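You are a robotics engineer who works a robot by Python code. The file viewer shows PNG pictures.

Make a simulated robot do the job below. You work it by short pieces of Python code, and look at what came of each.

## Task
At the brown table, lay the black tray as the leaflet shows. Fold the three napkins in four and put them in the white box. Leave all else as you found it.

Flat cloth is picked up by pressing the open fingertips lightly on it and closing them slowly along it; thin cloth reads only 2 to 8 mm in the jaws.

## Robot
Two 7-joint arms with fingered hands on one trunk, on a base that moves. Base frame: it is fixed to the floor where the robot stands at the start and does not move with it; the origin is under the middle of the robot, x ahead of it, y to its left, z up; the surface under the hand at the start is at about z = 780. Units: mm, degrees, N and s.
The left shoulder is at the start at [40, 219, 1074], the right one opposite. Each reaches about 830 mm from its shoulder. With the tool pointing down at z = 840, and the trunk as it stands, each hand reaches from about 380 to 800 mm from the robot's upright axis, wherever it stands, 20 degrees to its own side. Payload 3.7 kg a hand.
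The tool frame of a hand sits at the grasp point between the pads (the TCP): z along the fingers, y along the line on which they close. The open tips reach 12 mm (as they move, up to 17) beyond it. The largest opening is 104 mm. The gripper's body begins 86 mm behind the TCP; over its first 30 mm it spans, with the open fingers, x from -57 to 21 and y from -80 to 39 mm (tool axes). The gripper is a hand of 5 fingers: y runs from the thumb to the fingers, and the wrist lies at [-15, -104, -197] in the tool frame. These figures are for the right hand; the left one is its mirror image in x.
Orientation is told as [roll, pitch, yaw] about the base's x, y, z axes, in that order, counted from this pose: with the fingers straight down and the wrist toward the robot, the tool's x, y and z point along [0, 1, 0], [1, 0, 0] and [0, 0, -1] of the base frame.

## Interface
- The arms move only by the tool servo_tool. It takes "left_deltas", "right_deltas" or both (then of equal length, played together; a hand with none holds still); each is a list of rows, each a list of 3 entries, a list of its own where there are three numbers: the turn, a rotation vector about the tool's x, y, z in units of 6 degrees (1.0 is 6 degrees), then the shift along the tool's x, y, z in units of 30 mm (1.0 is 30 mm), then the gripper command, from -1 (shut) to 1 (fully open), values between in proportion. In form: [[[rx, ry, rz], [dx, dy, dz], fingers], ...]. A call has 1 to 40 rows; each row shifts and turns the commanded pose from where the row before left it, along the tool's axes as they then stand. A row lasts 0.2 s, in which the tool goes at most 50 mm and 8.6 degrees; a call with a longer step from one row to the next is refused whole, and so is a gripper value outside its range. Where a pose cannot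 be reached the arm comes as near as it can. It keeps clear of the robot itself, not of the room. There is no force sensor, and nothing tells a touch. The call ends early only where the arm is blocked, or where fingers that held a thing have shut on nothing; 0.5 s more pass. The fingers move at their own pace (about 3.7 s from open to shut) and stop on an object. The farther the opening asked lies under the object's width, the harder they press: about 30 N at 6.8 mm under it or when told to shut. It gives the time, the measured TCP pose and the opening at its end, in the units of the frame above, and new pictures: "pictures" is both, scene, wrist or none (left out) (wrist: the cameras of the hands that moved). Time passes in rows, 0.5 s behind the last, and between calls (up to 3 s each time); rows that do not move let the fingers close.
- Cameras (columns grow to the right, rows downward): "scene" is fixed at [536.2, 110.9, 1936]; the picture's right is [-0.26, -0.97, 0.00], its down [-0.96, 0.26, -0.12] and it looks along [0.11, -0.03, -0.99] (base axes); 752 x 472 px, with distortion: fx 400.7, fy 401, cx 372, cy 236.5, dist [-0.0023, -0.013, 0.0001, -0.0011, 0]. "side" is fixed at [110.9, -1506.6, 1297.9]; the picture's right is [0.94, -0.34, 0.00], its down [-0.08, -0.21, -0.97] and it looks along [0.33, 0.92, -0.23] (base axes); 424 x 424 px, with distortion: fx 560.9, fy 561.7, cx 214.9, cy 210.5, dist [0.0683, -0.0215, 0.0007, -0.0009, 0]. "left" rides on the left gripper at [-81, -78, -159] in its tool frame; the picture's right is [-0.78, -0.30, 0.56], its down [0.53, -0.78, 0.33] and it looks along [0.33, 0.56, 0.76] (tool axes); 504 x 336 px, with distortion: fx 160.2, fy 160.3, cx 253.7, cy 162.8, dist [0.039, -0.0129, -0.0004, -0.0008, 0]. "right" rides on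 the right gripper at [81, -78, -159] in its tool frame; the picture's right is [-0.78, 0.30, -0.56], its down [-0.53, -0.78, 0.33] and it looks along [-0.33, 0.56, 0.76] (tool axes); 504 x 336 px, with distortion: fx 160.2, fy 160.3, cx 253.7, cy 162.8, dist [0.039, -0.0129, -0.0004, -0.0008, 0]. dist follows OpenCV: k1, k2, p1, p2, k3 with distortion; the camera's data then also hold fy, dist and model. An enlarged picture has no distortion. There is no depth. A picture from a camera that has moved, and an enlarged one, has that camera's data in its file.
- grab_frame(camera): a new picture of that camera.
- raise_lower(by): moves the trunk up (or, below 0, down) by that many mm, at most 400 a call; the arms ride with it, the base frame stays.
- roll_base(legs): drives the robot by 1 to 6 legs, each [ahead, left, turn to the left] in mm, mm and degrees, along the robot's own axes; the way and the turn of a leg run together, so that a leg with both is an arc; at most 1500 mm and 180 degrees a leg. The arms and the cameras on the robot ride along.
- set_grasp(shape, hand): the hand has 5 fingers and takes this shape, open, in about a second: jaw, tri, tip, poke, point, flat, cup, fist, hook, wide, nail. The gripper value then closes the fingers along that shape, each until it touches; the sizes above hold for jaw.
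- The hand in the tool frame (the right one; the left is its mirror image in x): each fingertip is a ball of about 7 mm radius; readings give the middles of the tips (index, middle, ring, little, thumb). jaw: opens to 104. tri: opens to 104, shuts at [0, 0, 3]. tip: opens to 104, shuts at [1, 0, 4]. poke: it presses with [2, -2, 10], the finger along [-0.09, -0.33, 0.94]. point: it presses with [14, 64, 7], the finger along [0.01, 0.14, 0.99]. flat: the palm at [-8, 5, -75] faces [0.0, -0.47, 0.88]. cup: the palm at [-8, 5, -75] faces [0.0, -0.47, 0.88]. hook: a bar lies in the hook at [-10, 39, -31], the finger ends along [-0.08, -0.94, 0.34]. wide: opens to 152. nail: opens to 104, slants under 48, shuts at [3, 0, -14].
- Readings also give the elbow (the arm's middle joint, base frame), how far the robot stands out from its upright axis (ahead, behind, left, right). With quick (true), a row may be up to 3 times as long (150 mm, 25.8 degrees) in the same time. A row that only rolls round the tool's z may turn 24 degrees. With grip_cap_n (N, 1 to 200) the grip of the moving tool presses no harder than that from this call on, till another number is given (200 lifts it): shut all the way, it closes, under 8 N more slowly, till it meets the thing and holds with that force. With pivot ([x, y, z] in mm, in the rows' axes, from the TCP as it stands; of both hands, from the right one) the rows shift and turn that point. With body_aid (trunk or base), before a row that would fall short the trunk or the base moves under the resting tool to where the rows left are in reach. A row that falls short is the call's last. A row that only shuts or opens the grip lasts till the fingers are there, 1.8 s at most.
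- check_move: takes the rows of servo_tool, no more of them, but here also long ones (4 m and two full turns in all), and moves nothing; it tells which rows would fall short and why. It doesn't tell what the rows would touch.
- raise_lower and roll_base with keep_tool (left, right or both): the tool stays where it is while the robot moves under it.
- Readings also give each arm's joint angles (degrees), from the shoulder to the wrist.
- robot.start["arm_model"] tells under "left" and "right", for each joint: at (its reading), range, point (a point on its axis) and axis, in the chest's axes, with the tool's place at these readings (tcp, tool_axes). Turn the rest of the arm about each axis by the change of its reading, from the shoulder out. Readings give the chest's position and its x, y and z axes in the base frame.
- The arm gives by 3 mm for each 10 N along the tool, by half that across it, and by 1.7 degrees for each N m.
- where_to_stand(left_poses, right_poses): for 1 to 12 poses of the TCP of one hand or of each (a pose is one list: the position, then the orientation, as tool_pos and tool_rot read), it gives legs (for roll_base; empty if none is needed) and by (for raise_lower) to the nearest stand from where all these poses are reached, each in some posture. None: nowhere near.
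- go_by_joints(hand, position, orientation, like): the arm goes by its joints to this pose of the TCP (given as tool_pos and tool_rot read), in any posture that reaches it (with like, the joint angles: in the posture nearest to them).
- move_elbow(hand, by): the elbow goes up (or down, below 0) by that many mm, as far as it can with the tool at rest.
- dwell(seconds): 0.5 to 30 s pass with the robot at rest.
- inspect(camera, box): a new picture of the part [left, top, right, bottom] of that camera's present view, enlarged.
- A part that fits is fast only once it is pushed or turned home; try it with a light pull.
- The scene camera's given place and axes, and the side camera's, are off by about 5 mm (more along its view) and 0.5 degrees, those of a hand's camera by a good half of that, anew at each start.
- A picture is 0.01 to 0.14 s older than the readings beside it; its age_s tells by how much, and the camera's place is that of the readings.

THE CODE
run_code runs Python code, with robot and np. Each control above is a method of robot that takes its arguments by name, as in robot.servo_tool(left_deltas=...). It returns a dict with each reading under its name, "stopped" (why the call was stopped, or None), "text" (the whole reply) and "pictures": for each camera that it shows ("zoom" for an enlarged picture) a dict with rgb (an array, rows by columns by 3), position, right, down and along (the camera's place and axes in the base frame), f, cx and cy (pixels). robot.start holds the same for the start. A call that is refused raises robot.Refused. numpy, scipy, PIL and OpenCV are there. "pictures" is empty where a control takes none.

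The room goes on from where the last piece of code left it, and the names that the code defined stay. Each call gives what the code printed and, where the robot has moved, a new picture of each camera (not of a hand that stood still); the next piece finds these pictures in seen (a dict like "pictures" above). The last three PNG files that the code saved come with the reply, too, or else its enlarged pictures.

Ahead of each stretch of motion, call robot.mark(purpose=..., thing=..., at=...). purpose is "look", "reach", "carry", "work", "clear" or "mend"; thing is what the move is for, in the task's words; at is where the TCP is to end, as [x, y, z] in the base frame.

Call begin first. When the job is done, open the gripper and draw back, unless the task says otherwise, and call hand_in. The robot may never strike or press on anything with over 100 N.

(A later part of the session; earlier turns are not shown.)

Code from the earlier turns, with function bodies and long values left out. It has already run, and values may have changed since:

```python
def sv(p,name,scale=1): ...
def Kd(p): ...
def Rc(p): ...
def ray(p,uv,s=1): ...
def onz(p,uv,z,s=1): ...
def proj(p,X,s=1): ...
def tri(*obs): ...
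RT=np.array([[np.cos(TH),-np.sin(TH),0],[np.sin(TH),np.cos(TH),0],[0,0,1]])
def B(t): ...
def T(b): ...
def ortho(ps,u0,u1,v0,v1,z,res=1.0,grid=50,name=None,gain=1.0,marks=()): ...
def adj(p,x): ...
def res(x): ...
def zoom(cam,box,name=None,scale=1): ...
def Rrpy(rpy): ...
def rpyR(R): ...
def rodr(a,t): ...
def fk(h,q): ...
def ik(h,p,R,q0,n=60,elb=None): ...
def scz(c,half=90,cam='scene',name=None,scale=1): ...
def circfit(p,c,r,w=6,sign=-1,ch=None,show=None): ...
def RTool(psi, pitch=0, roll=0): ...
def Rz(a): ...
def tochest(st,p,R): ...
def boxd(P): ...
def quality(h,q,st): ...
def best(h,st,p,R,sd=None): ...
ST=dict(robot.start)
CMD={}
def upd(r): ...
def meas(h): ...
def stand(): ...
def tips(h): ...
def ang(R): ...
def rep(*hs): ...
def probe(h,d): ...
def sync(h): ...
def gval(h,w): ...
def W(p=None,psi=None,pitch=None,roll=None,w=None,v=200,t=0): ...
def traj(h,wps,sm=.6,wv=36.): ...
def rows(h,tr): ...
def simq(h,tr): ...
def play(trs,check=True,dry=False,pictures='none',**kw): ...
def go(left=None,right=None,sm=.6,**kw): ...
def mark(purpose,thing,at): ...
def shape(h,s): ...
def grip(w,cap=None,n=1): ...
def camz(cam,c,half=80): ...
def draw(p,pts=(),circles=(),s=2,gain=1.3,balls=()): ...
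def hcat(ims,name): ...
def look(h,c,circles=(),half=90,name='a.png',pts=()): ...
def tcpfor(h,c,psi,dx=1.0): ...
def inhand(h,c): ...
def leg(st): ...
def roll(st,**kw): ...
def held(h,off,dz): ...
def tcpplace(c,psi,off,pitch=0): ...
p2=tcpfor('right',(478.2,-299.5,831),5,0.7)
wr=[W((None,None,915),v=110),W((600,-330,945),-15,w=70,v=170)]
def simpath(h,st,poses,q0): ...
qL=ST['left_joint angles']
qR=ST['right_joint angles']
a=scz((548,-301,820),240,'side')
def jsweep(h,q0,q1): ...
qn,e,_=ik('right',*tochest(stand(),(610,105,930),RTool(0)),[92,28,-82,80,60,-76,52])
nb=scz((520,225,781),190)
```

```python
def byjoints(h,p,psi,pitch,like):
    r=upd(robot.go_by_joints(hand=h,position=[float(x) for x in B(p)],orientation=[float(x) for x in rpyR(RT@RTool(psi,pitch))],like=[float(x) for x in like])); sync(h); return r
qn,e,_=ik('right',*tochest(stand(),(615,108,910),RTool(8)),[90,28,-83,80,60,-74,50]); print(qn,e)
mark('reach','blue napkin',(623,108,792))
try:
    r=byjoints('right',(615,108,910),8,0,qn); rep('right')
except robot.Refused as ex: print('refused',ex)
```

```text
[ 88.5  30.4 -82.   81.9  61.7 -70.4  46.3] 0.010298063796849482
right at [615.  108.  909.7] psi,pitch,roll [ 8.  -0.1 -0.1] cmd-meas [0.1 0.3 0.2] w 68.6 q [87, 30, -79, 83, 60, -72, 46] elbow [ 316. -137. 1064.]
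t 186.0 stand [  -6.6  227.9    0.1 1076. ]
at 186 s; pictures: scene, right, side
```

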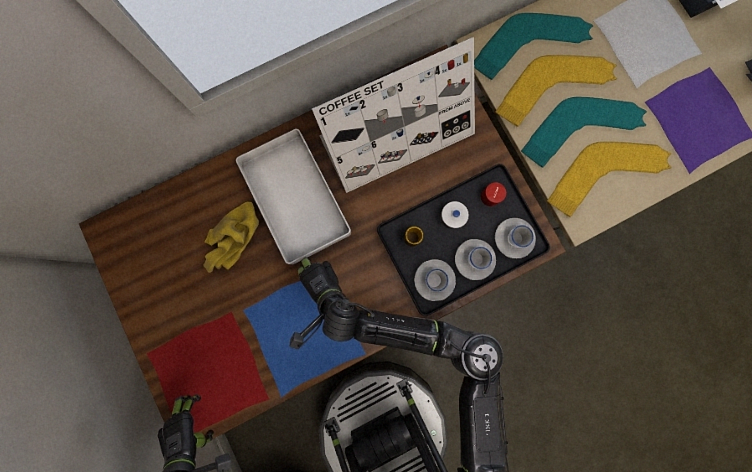

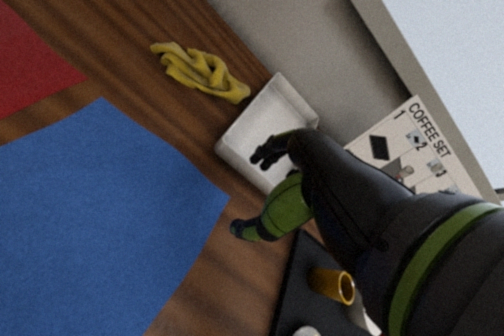

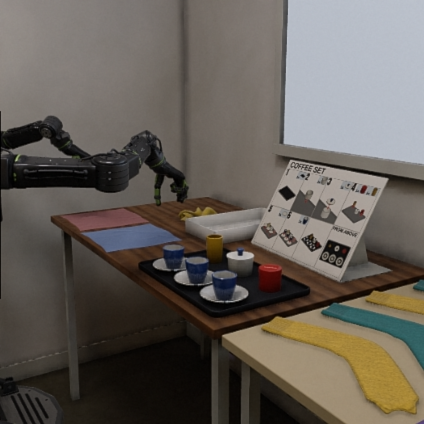

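```python
PR=np.array([623,106,792.]);PL=np.array([627,331,792.])
wl=[W((PL[0],PL[1]+5,860),-8,0,0,w=32,v=180),W((PL[0],PL[1],808),v=80)]
wr=[W(t=.6),W((PR[0],PR[1],850),8,0,0,w=32,v=90),W((PR[0],PR[1],806),v=70)]
go(left=wl,right=wr,dry=True); go(left=wl,right=wr); rep(); print(ST['left_fingertips'],ST['right_fingertips'])
a,b=look('right',(630,106,795),half=65,pts=[(651,88,781.5)],name='a.png')
a2,b2=look('left',(630,331,795),half=65,pts=[(655,349,781.5)],name='b.png')
```

```text
left 13 rows; sim (array([ 73.,  26., -76.,  76.,  49., -65.,  45.]), array([ 23.4, 139.1, 998.1]), np.float64(0.2))
right 13 rows; sim (array([ 77.,  29., -83.,  78.,  52., -61.,  48.]), array([  43. ,  149. , 1014.5]), np.float64(0.3))
every row is in reach
left 
left at [627.5 331.2 808. ] psi,pitch,roll [-8. -0.  0.] cmd-meas [-0.5 -0.2  0. ] w 33.2 q [73, 26, -75, 78, 48, -66, 46] elbow [316. 569. 995.]
right at [622.7 106.3 806.1] psi,pitch,roll [ 8.1 -0.  -0.1] cmd-meas [ 0.3 -0.3 -0.1] w 34.0 q [77, 29, -83, 79, 52, -62, 48] elbow [ 312. -132. 1015.]
t 189.6 stand [  -6.6  227.9    0.1 1075.4]
[[-7.6, 23.4, 4.0], [8.9, 23.2, 2.7], [25.3, -7.1, -55.3], [36.1, -7.4, -62.4], [0.2, -24.2, 3.5]] [[9.8, 23.4, 3.6], [-8.8, 22.3, 3.8], [-24.5, -6.4, -55.1], [-36.8, -8.1, -62.1], [0.0, -23.1, 3.0]]
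at 190 s; pictures: scene, right, left, side, a.png, b.png
```

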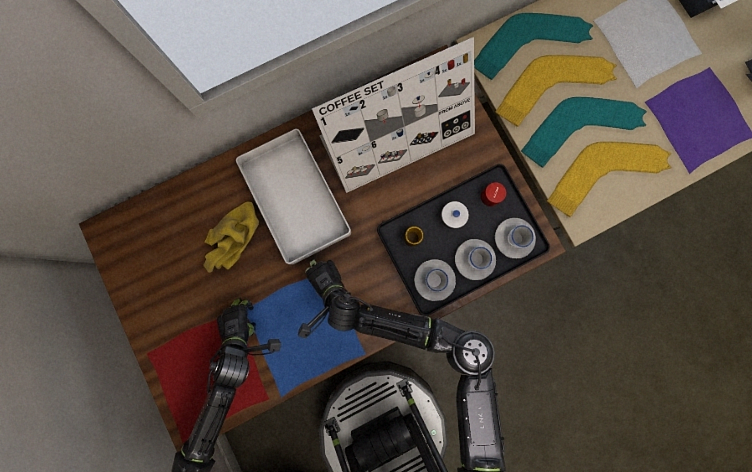

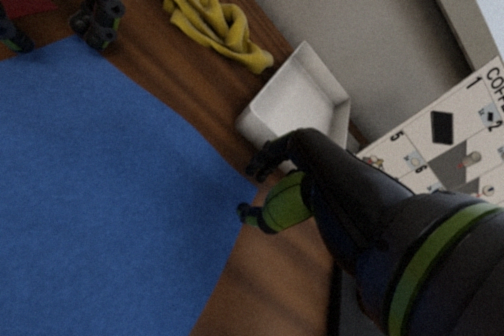

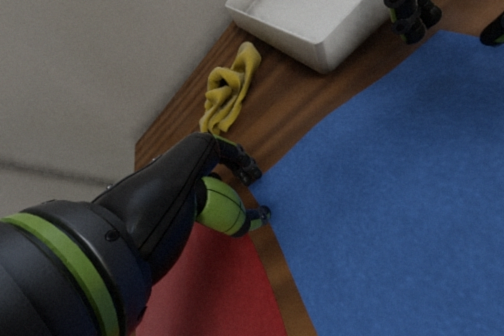

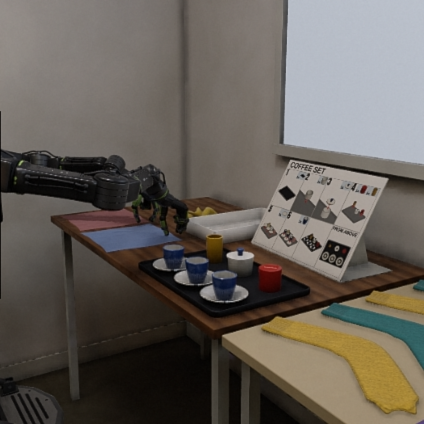

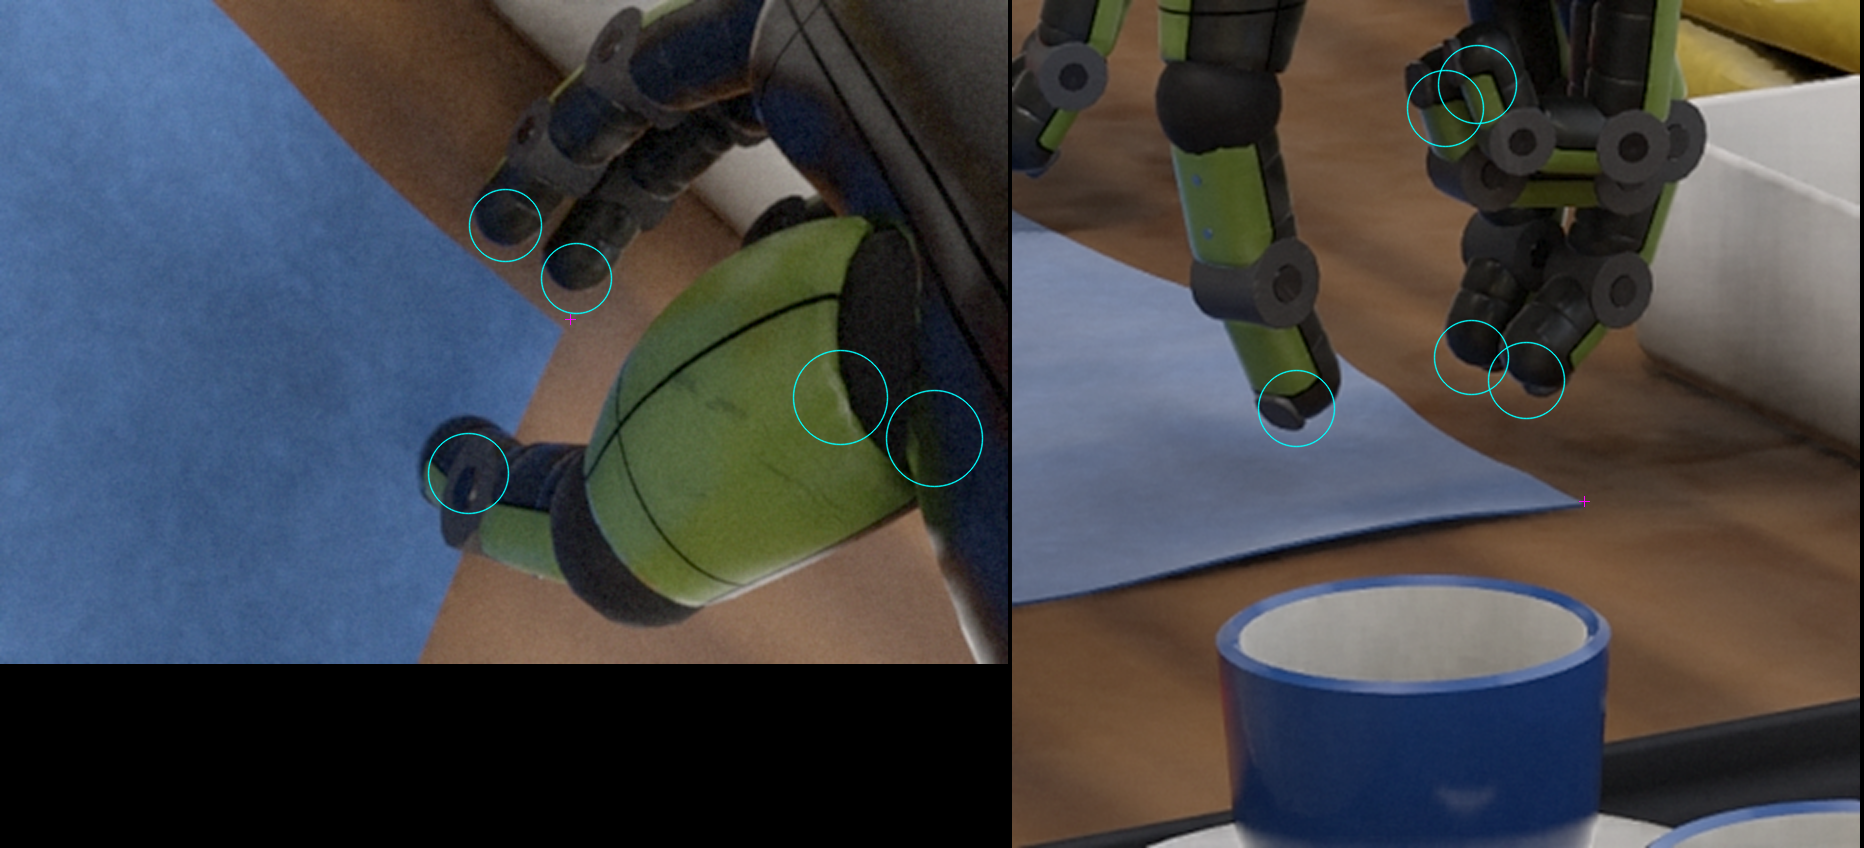

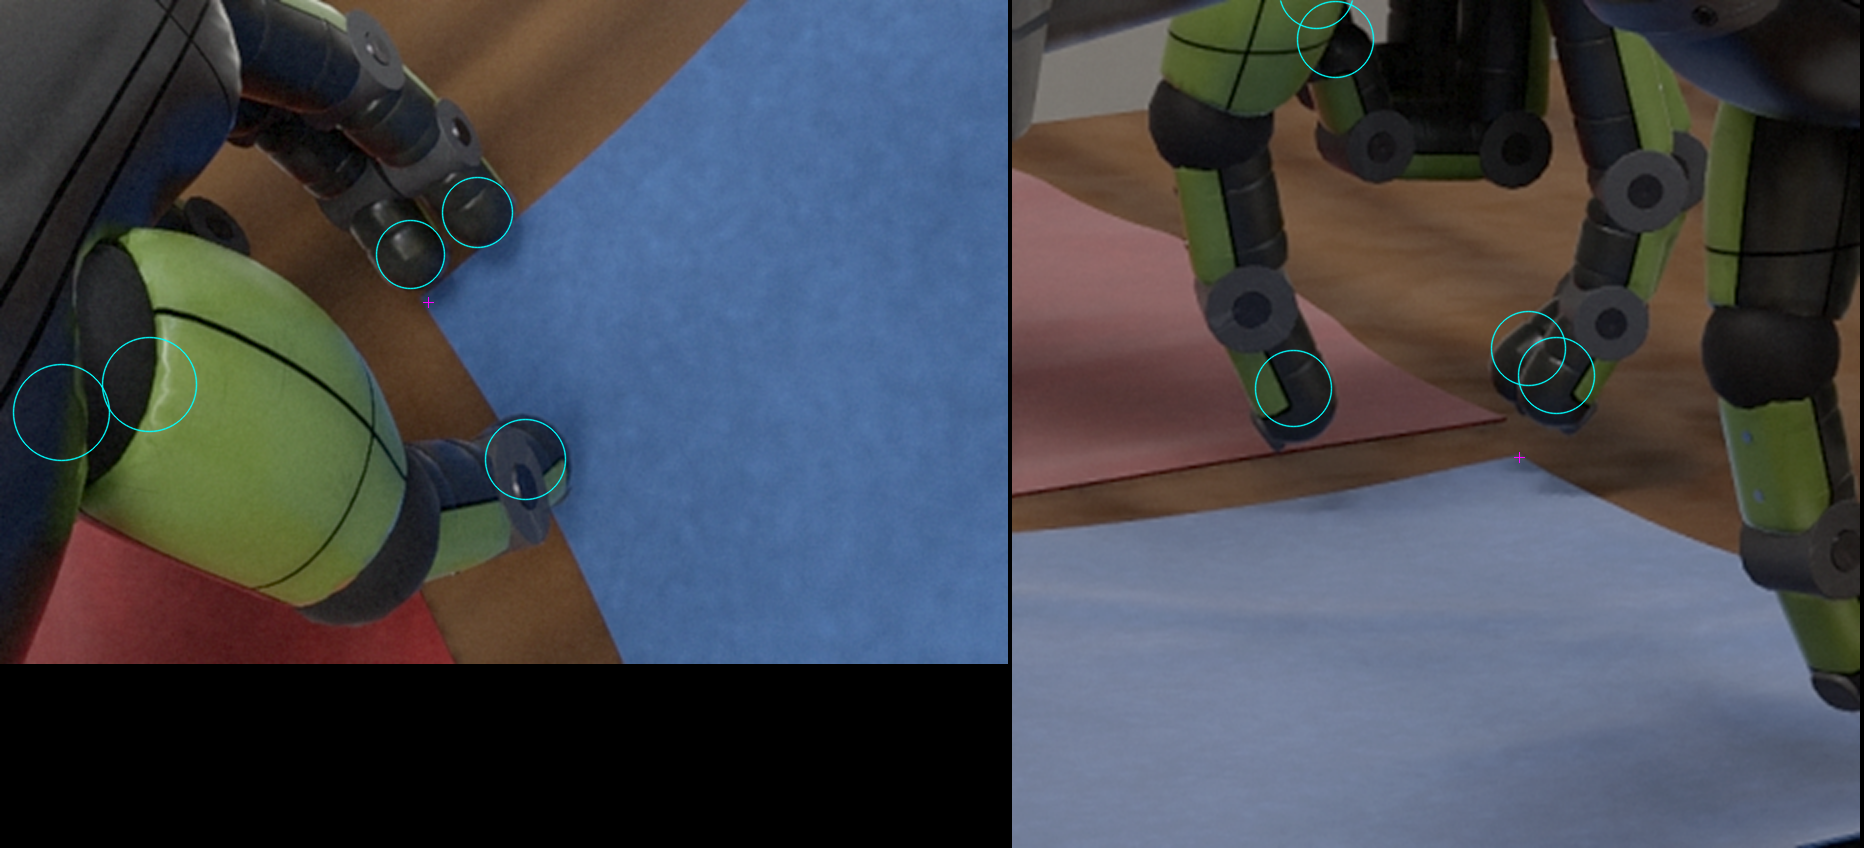

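```python
go(left=[W((626.5,331,793.5),v=30)],right=[W((621.5,106,785.5),v=35)],sm=.4); rep(); print(ST['left_fingertips'],ST['right_fingertips'])
a,b=look('right',(630,106,790),half=55,pts=[(651,88,781.5)],name='a.png')
a2,b2=look('left',(630,331,790),half=55,pts=[(655,349,781.5)],name='b.png')
```

```text
left at [626.3 331.5 795.5] psi,pitch,roll [-8.   0.1 -0.1] cmd-meas [ 0.2 -0.5 -2. ] w 32.4 q [72, 26, -75, 77, 47, -65, 46] elbow [314. 569. 989.]
right at [621.7 106.  787.8] psi,pitch,roll [ 8.2  0.2 -0.1] cmd-meas [-0.2 -0.  -2.3] w 34.0 q [75, 29, -83, 79, 50, -60, 49] elbow [ 310. -131. 1006.]
t 191.1 stand [  -6.5  227.9    0.1 1075.5]
[[-7.6, 23.4, 4.0], [8.9, 23.2, 2.7], [25.3, -7.1, -55.3], [36.1, -7.4, -62.4], [0.2, -24.2, 3.5]] [[9.8, 23.4, 3.6], [-8.8, 22.3, 3.8], [-24.5, -6.4, -55.1], [-36.8, -8.1, -62.1], [0.0, -23.1, 3.0]]
at 191 s; pictures: scene, right, left, side, a.png, b.png
```

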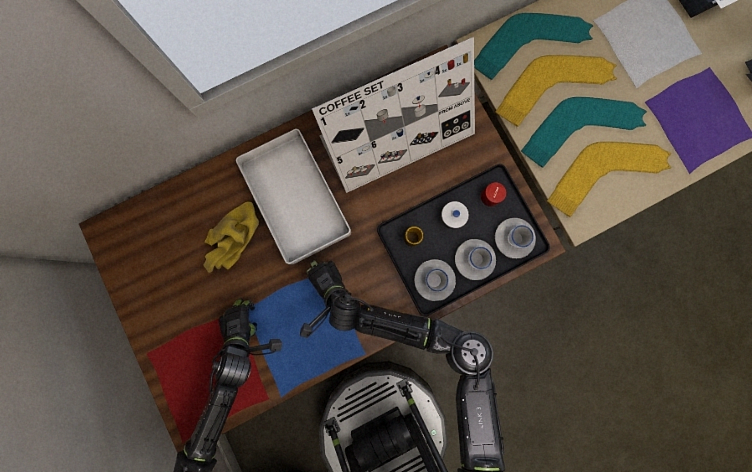

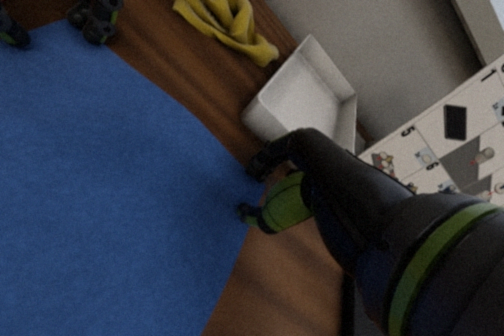

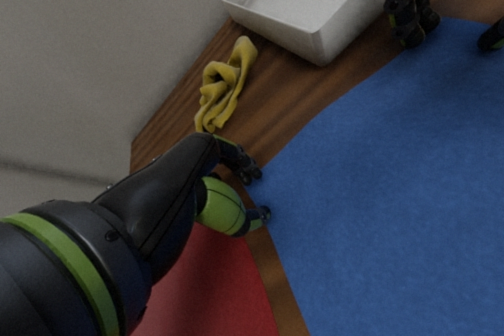

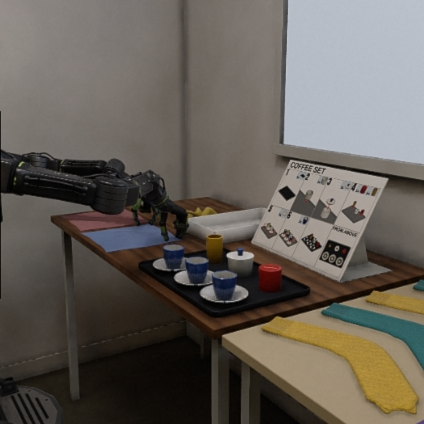

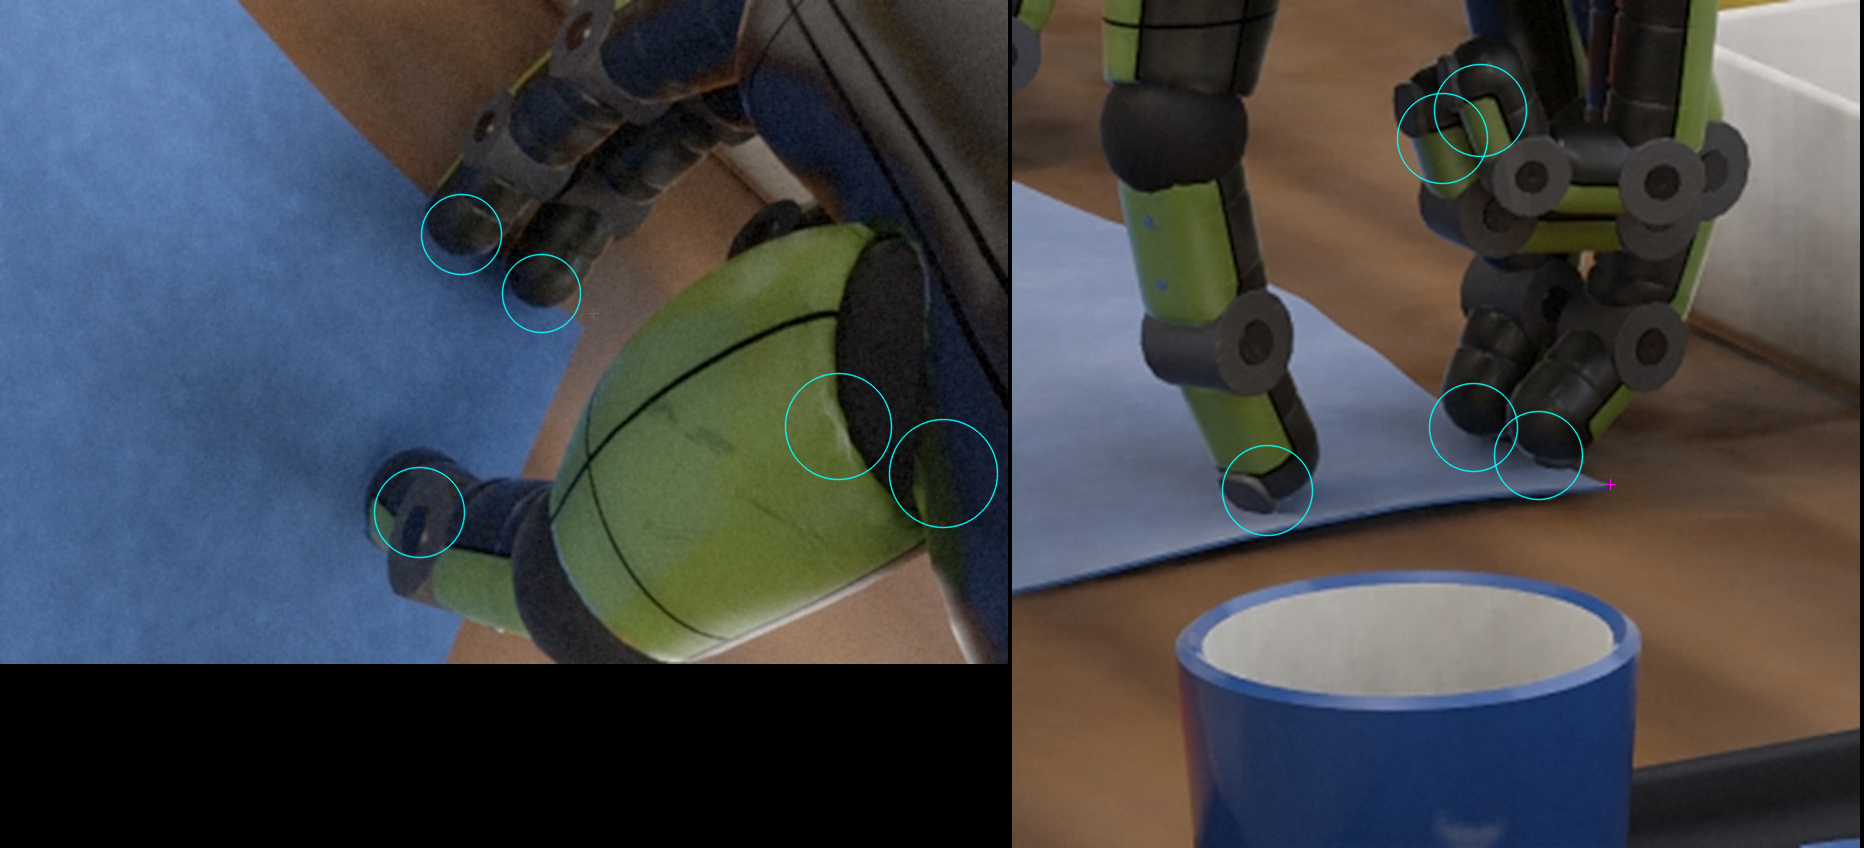

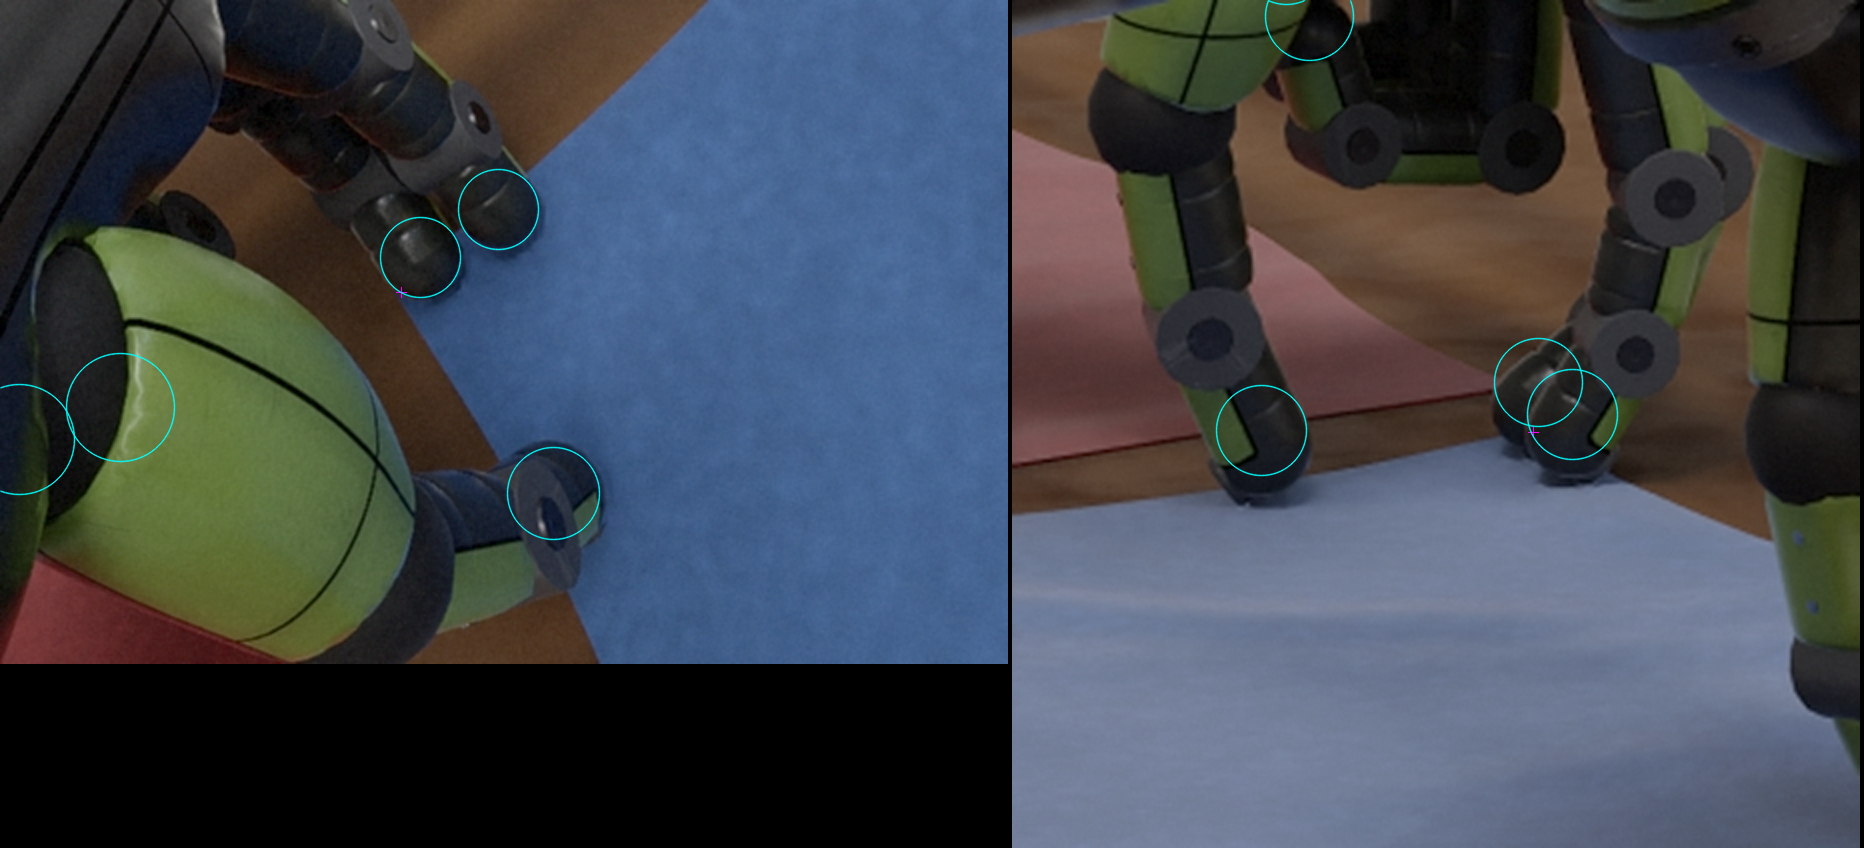

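```python
mark('work','blue napkin',(612,106,788))
def pinchw(h,back=10,t=2.0):
    p,R=CMD[h]; y=R[:,1].copy(); y[2]=0
    return [W(p-back*y,w=0,t=t),W(t=.4)]
go(left=pinchw('left'),right=pinchw('right'),sm=.2,grip_cap_n=30); rep(); print(ST['left_fingertips'],ST['right_fingertips'])
a,b=look('right',(620,106,790),half=55,pts=[(651,88,781.5)],name='a.png')
a2,b2=look('left',(620,331,790),half=55,pts=[(655,349,781.5)],name='b.png')
```

```text
left at [616.7 333.1 794.6] psi,pitch,roll [-8.   0.1 -0.1] cmd-meas [-0.1 -0.7 -1.1] w 0.0 q [72, 28, -77, 80, 47, -65, 48] elbow [312. 576. 991.]
right at [611.2 105.1 787.3] psi,pitch,roll [8.1 0.1 0. ] cmd-meas [ 0.4 -0.5 -1.8] w 0.0 q [75, 31, -83, 82, 50, -61, 50] elbow [ 307. -138. 1004.]
t 199.0 stand [  -6.6  227.9    0.1 1075.1]
[[-10.1, 0.9, 3.7], [9.8, -7.8, -0.9], [25.2, -3.2, -66.0], [37.5, -6.2, -70.9], [-1.3, 6.8, 1.3]] [[13.1, 2.8, 2.6], [-9.2, 5.1, 2.6], [-25.0, -4.4, -64.8], [-36.8, -4.7, -70.4], [1.2, -0.9, 0.1]]
at 201 s; pictures: scene, right, left, side, a.png, b.png
```

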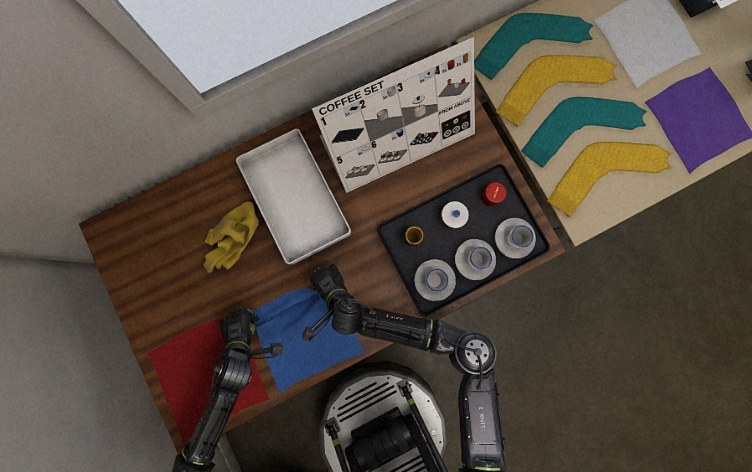

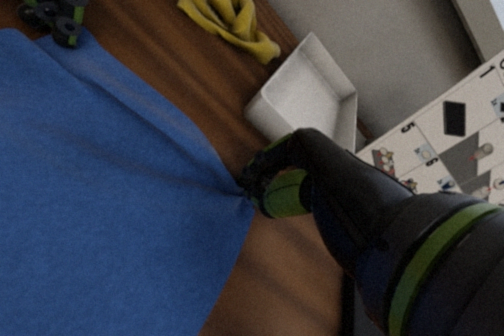

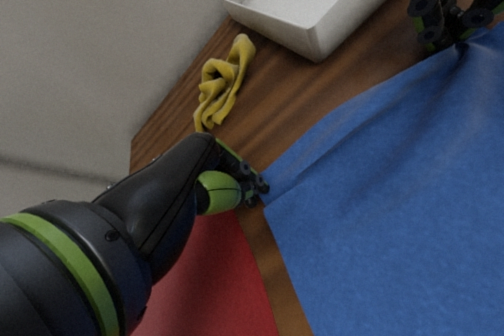

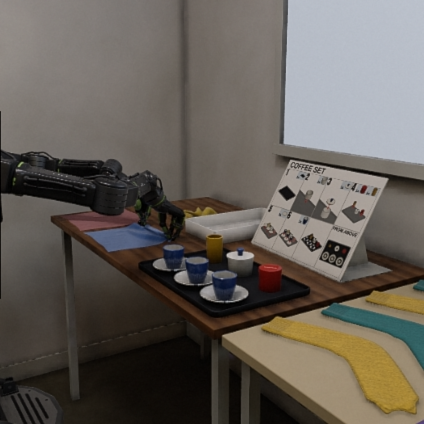

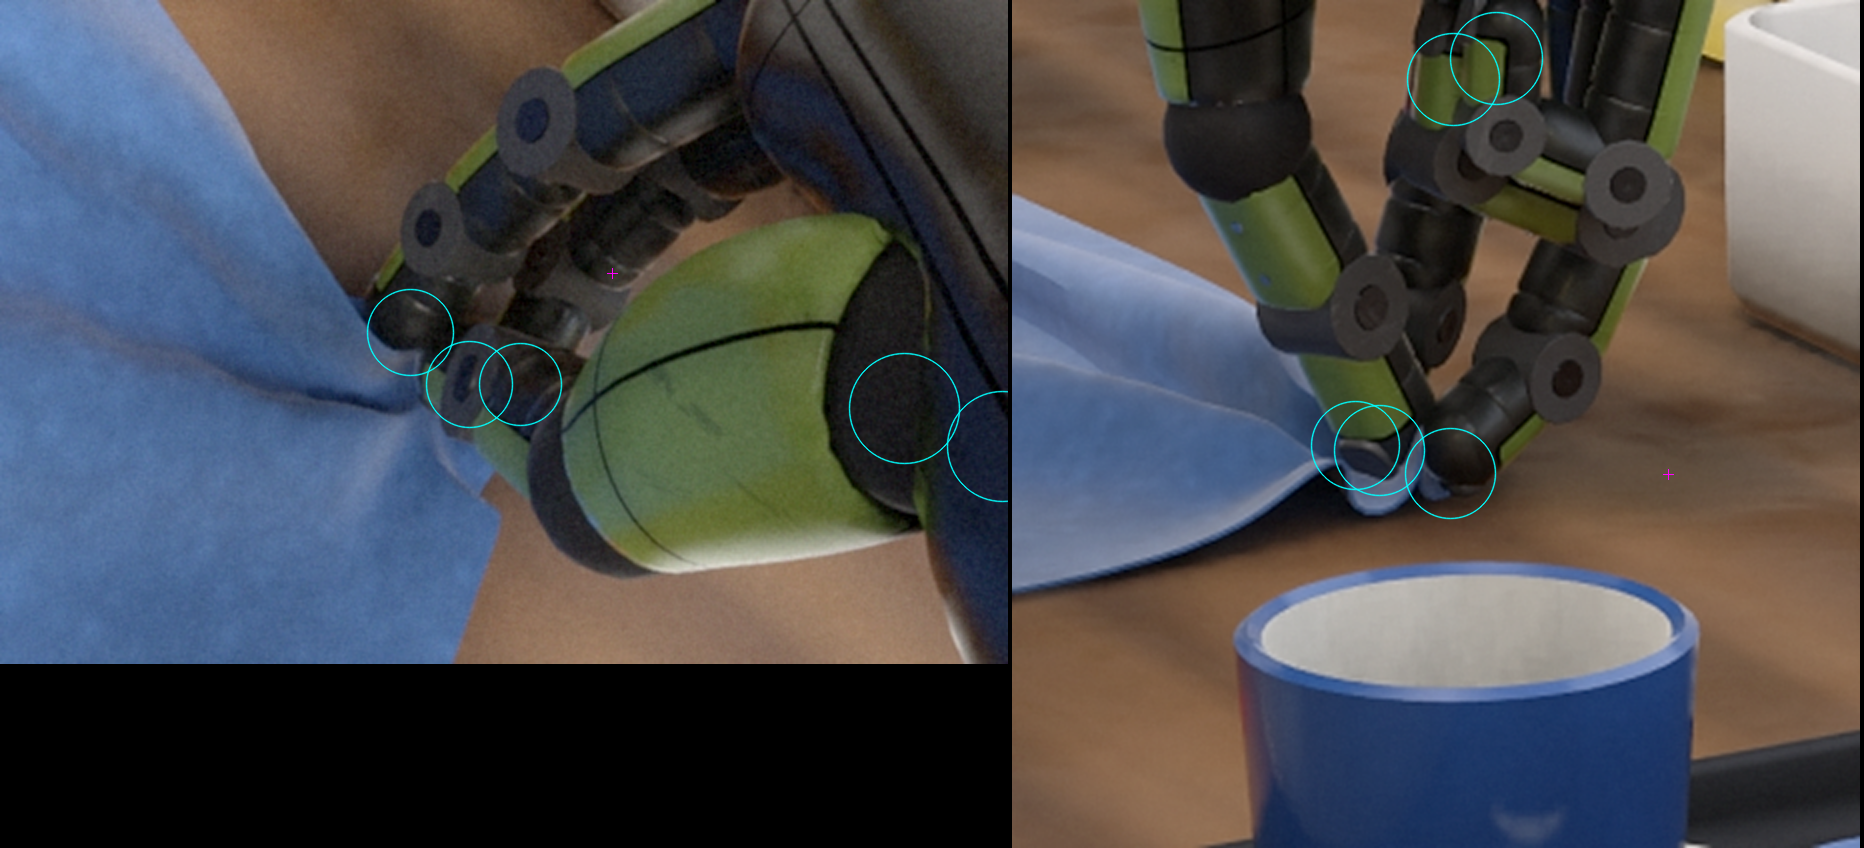

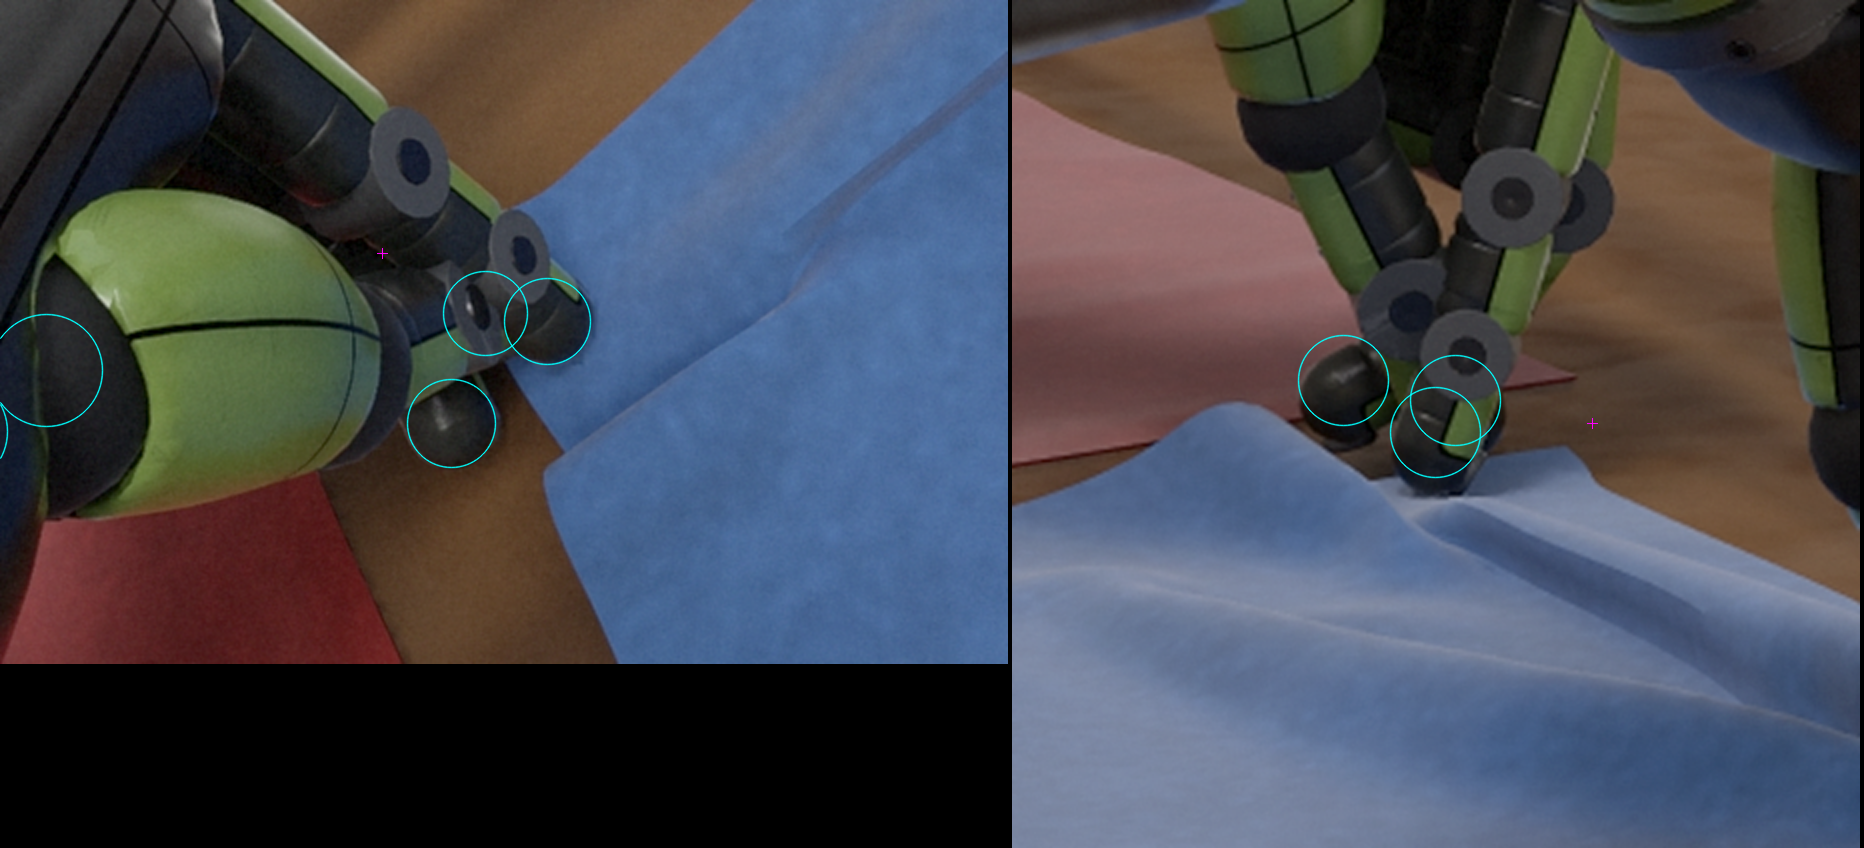

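```python
nb=scz((520,225,781),200); _=ortho(nb,350,700,50,400,781.5,.4,grid=20,name='a.png',gain=1.3,marks=[(655,349),(651,88),(391,356),(388,95)])
pr_=camz('right',(600,250,785),150); sv(draw(pr_,s=3),'b.png')
pl_=camz('left',(600,200,785),150); sv(draw(pl_,s=3),'c.png')
```

```text
at 205 s; pictures: a.png, b.png, c.png
```

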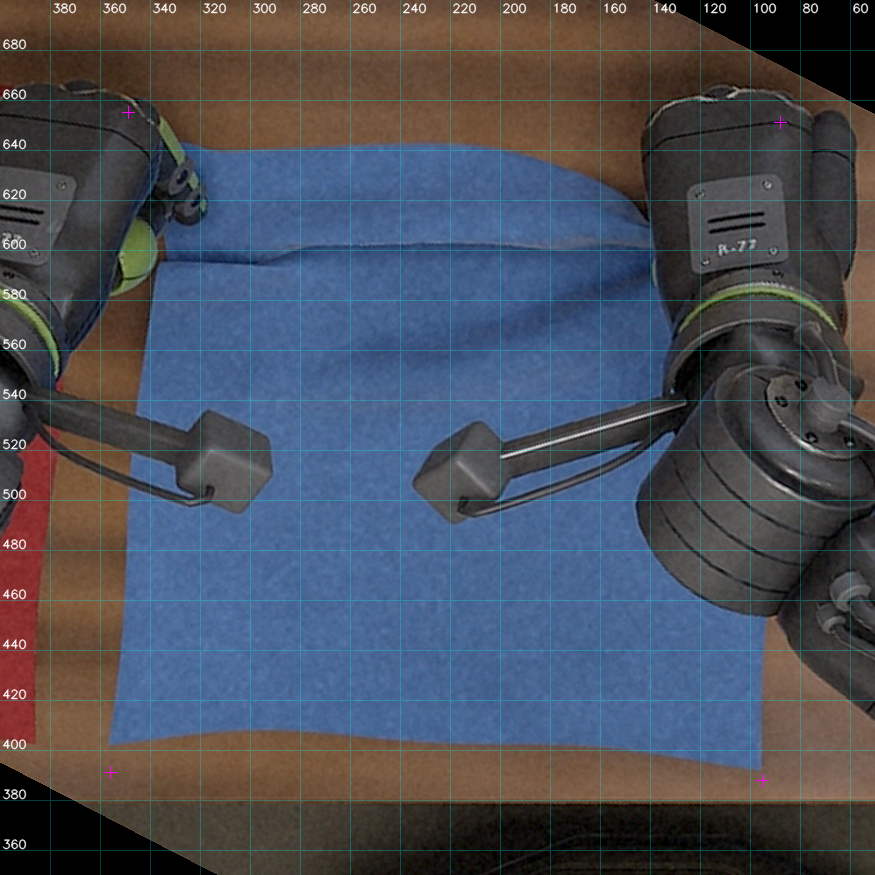

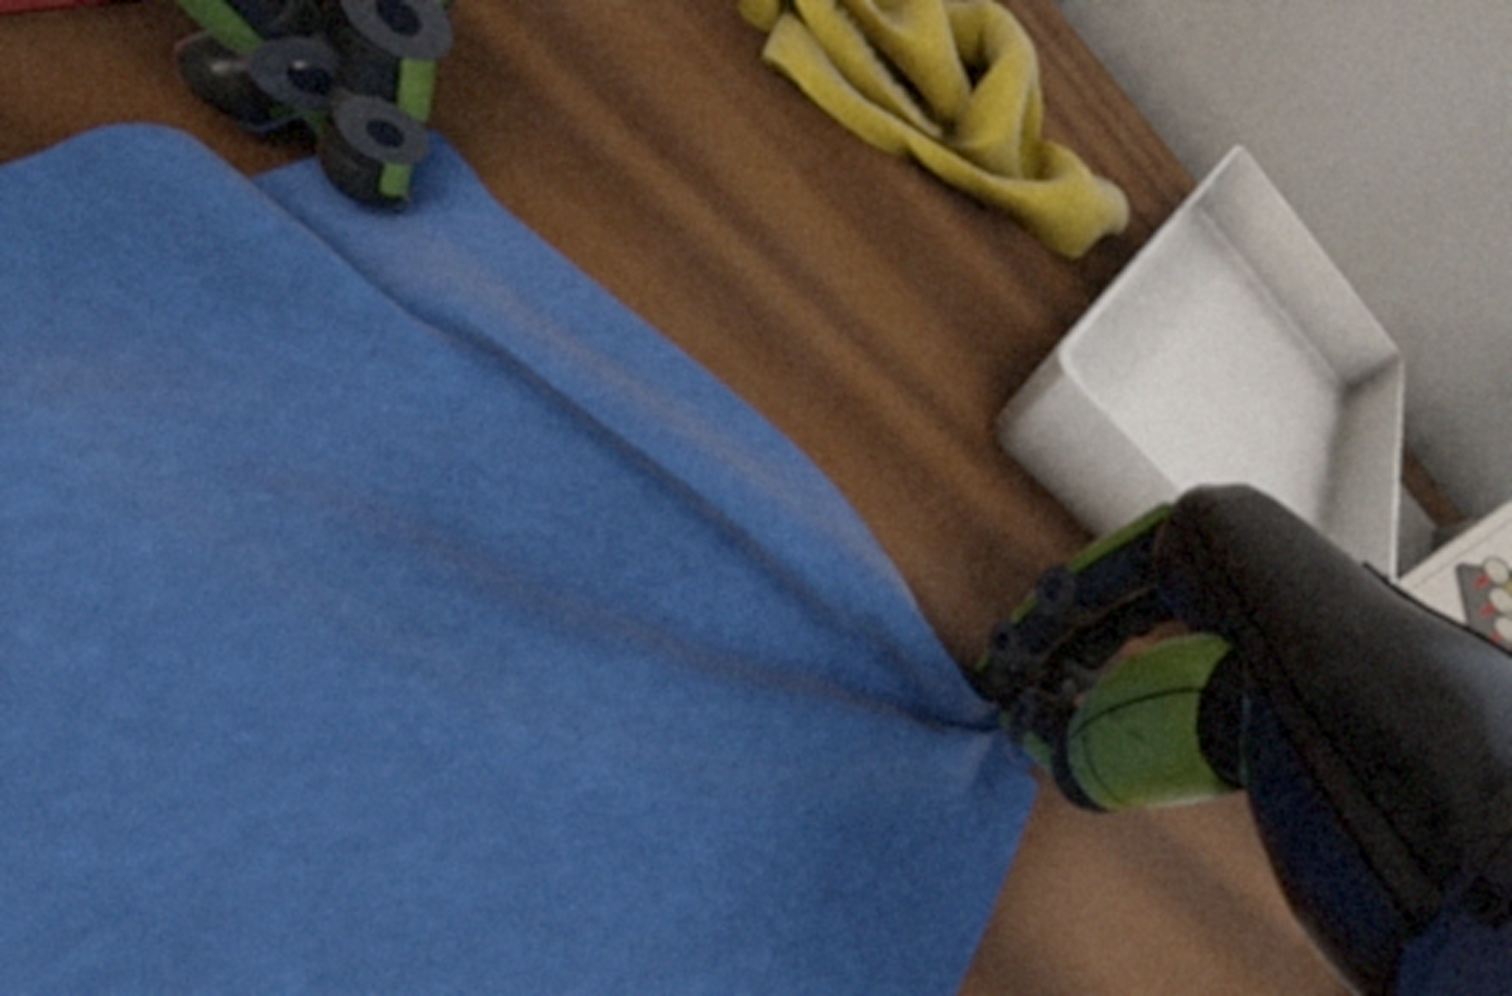

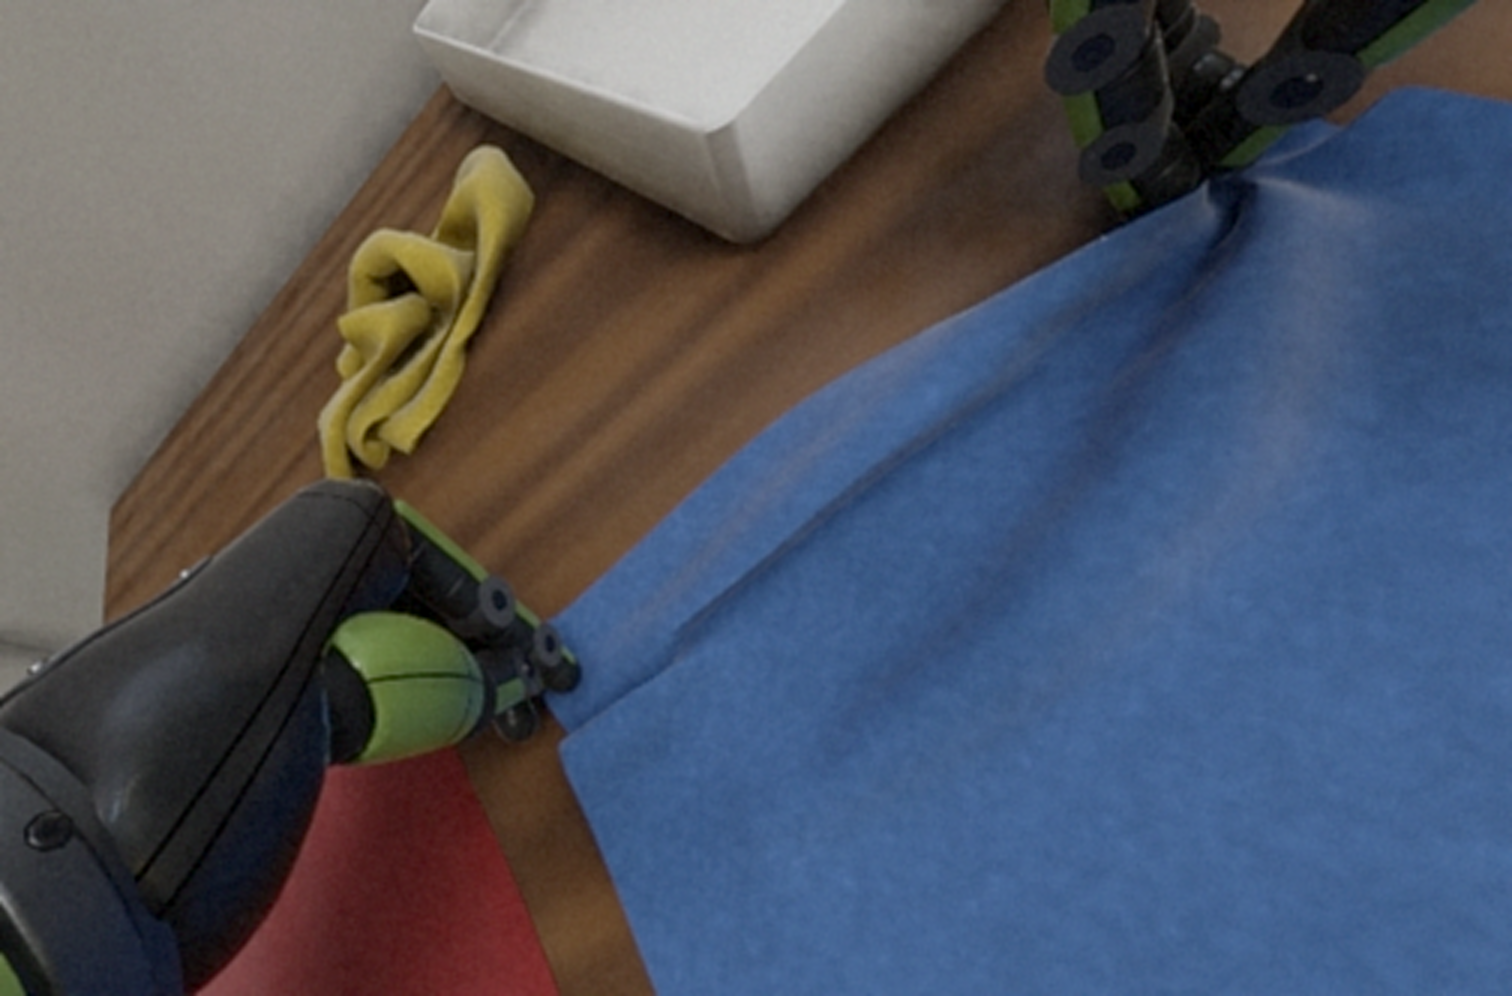

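```python
mark('mend','blue napkin',(613,312,793))
go(left=[W((None,None,822),v=60,w=20)],sm=.3)
shape('left','jaw')
go(left=[W((612,313,812),-6,w=36,t=2.4),W((612,313,792),v=35)],sm=.4); rep('left'); print(ST['left_fingertips'])
a2,b2=look('left',(615,313,790),half=55,name='b.png')
```

```text
left at [612.3 313.8 795.1] psi,pitch,roll [-6.   0.1 -0.1] cmd-meas [-0.3 -0.8 -3.1] w 36.7 q [72, 25, -76, 80, 44, -68, 52] elbow [317. 562. 987.]
t 211.2 stand [  -6.6  227.9    0.1 1075.1]
[[-5.6, 25.4, 4.0], [11.1, 24.2, 4.2], [26.2, 25.6, 0.7], [43.0, 27.6, -12.0], [-0.2, -26.8, 3.1]]
at 211 s; pictures: scene, left, side, b.png
```

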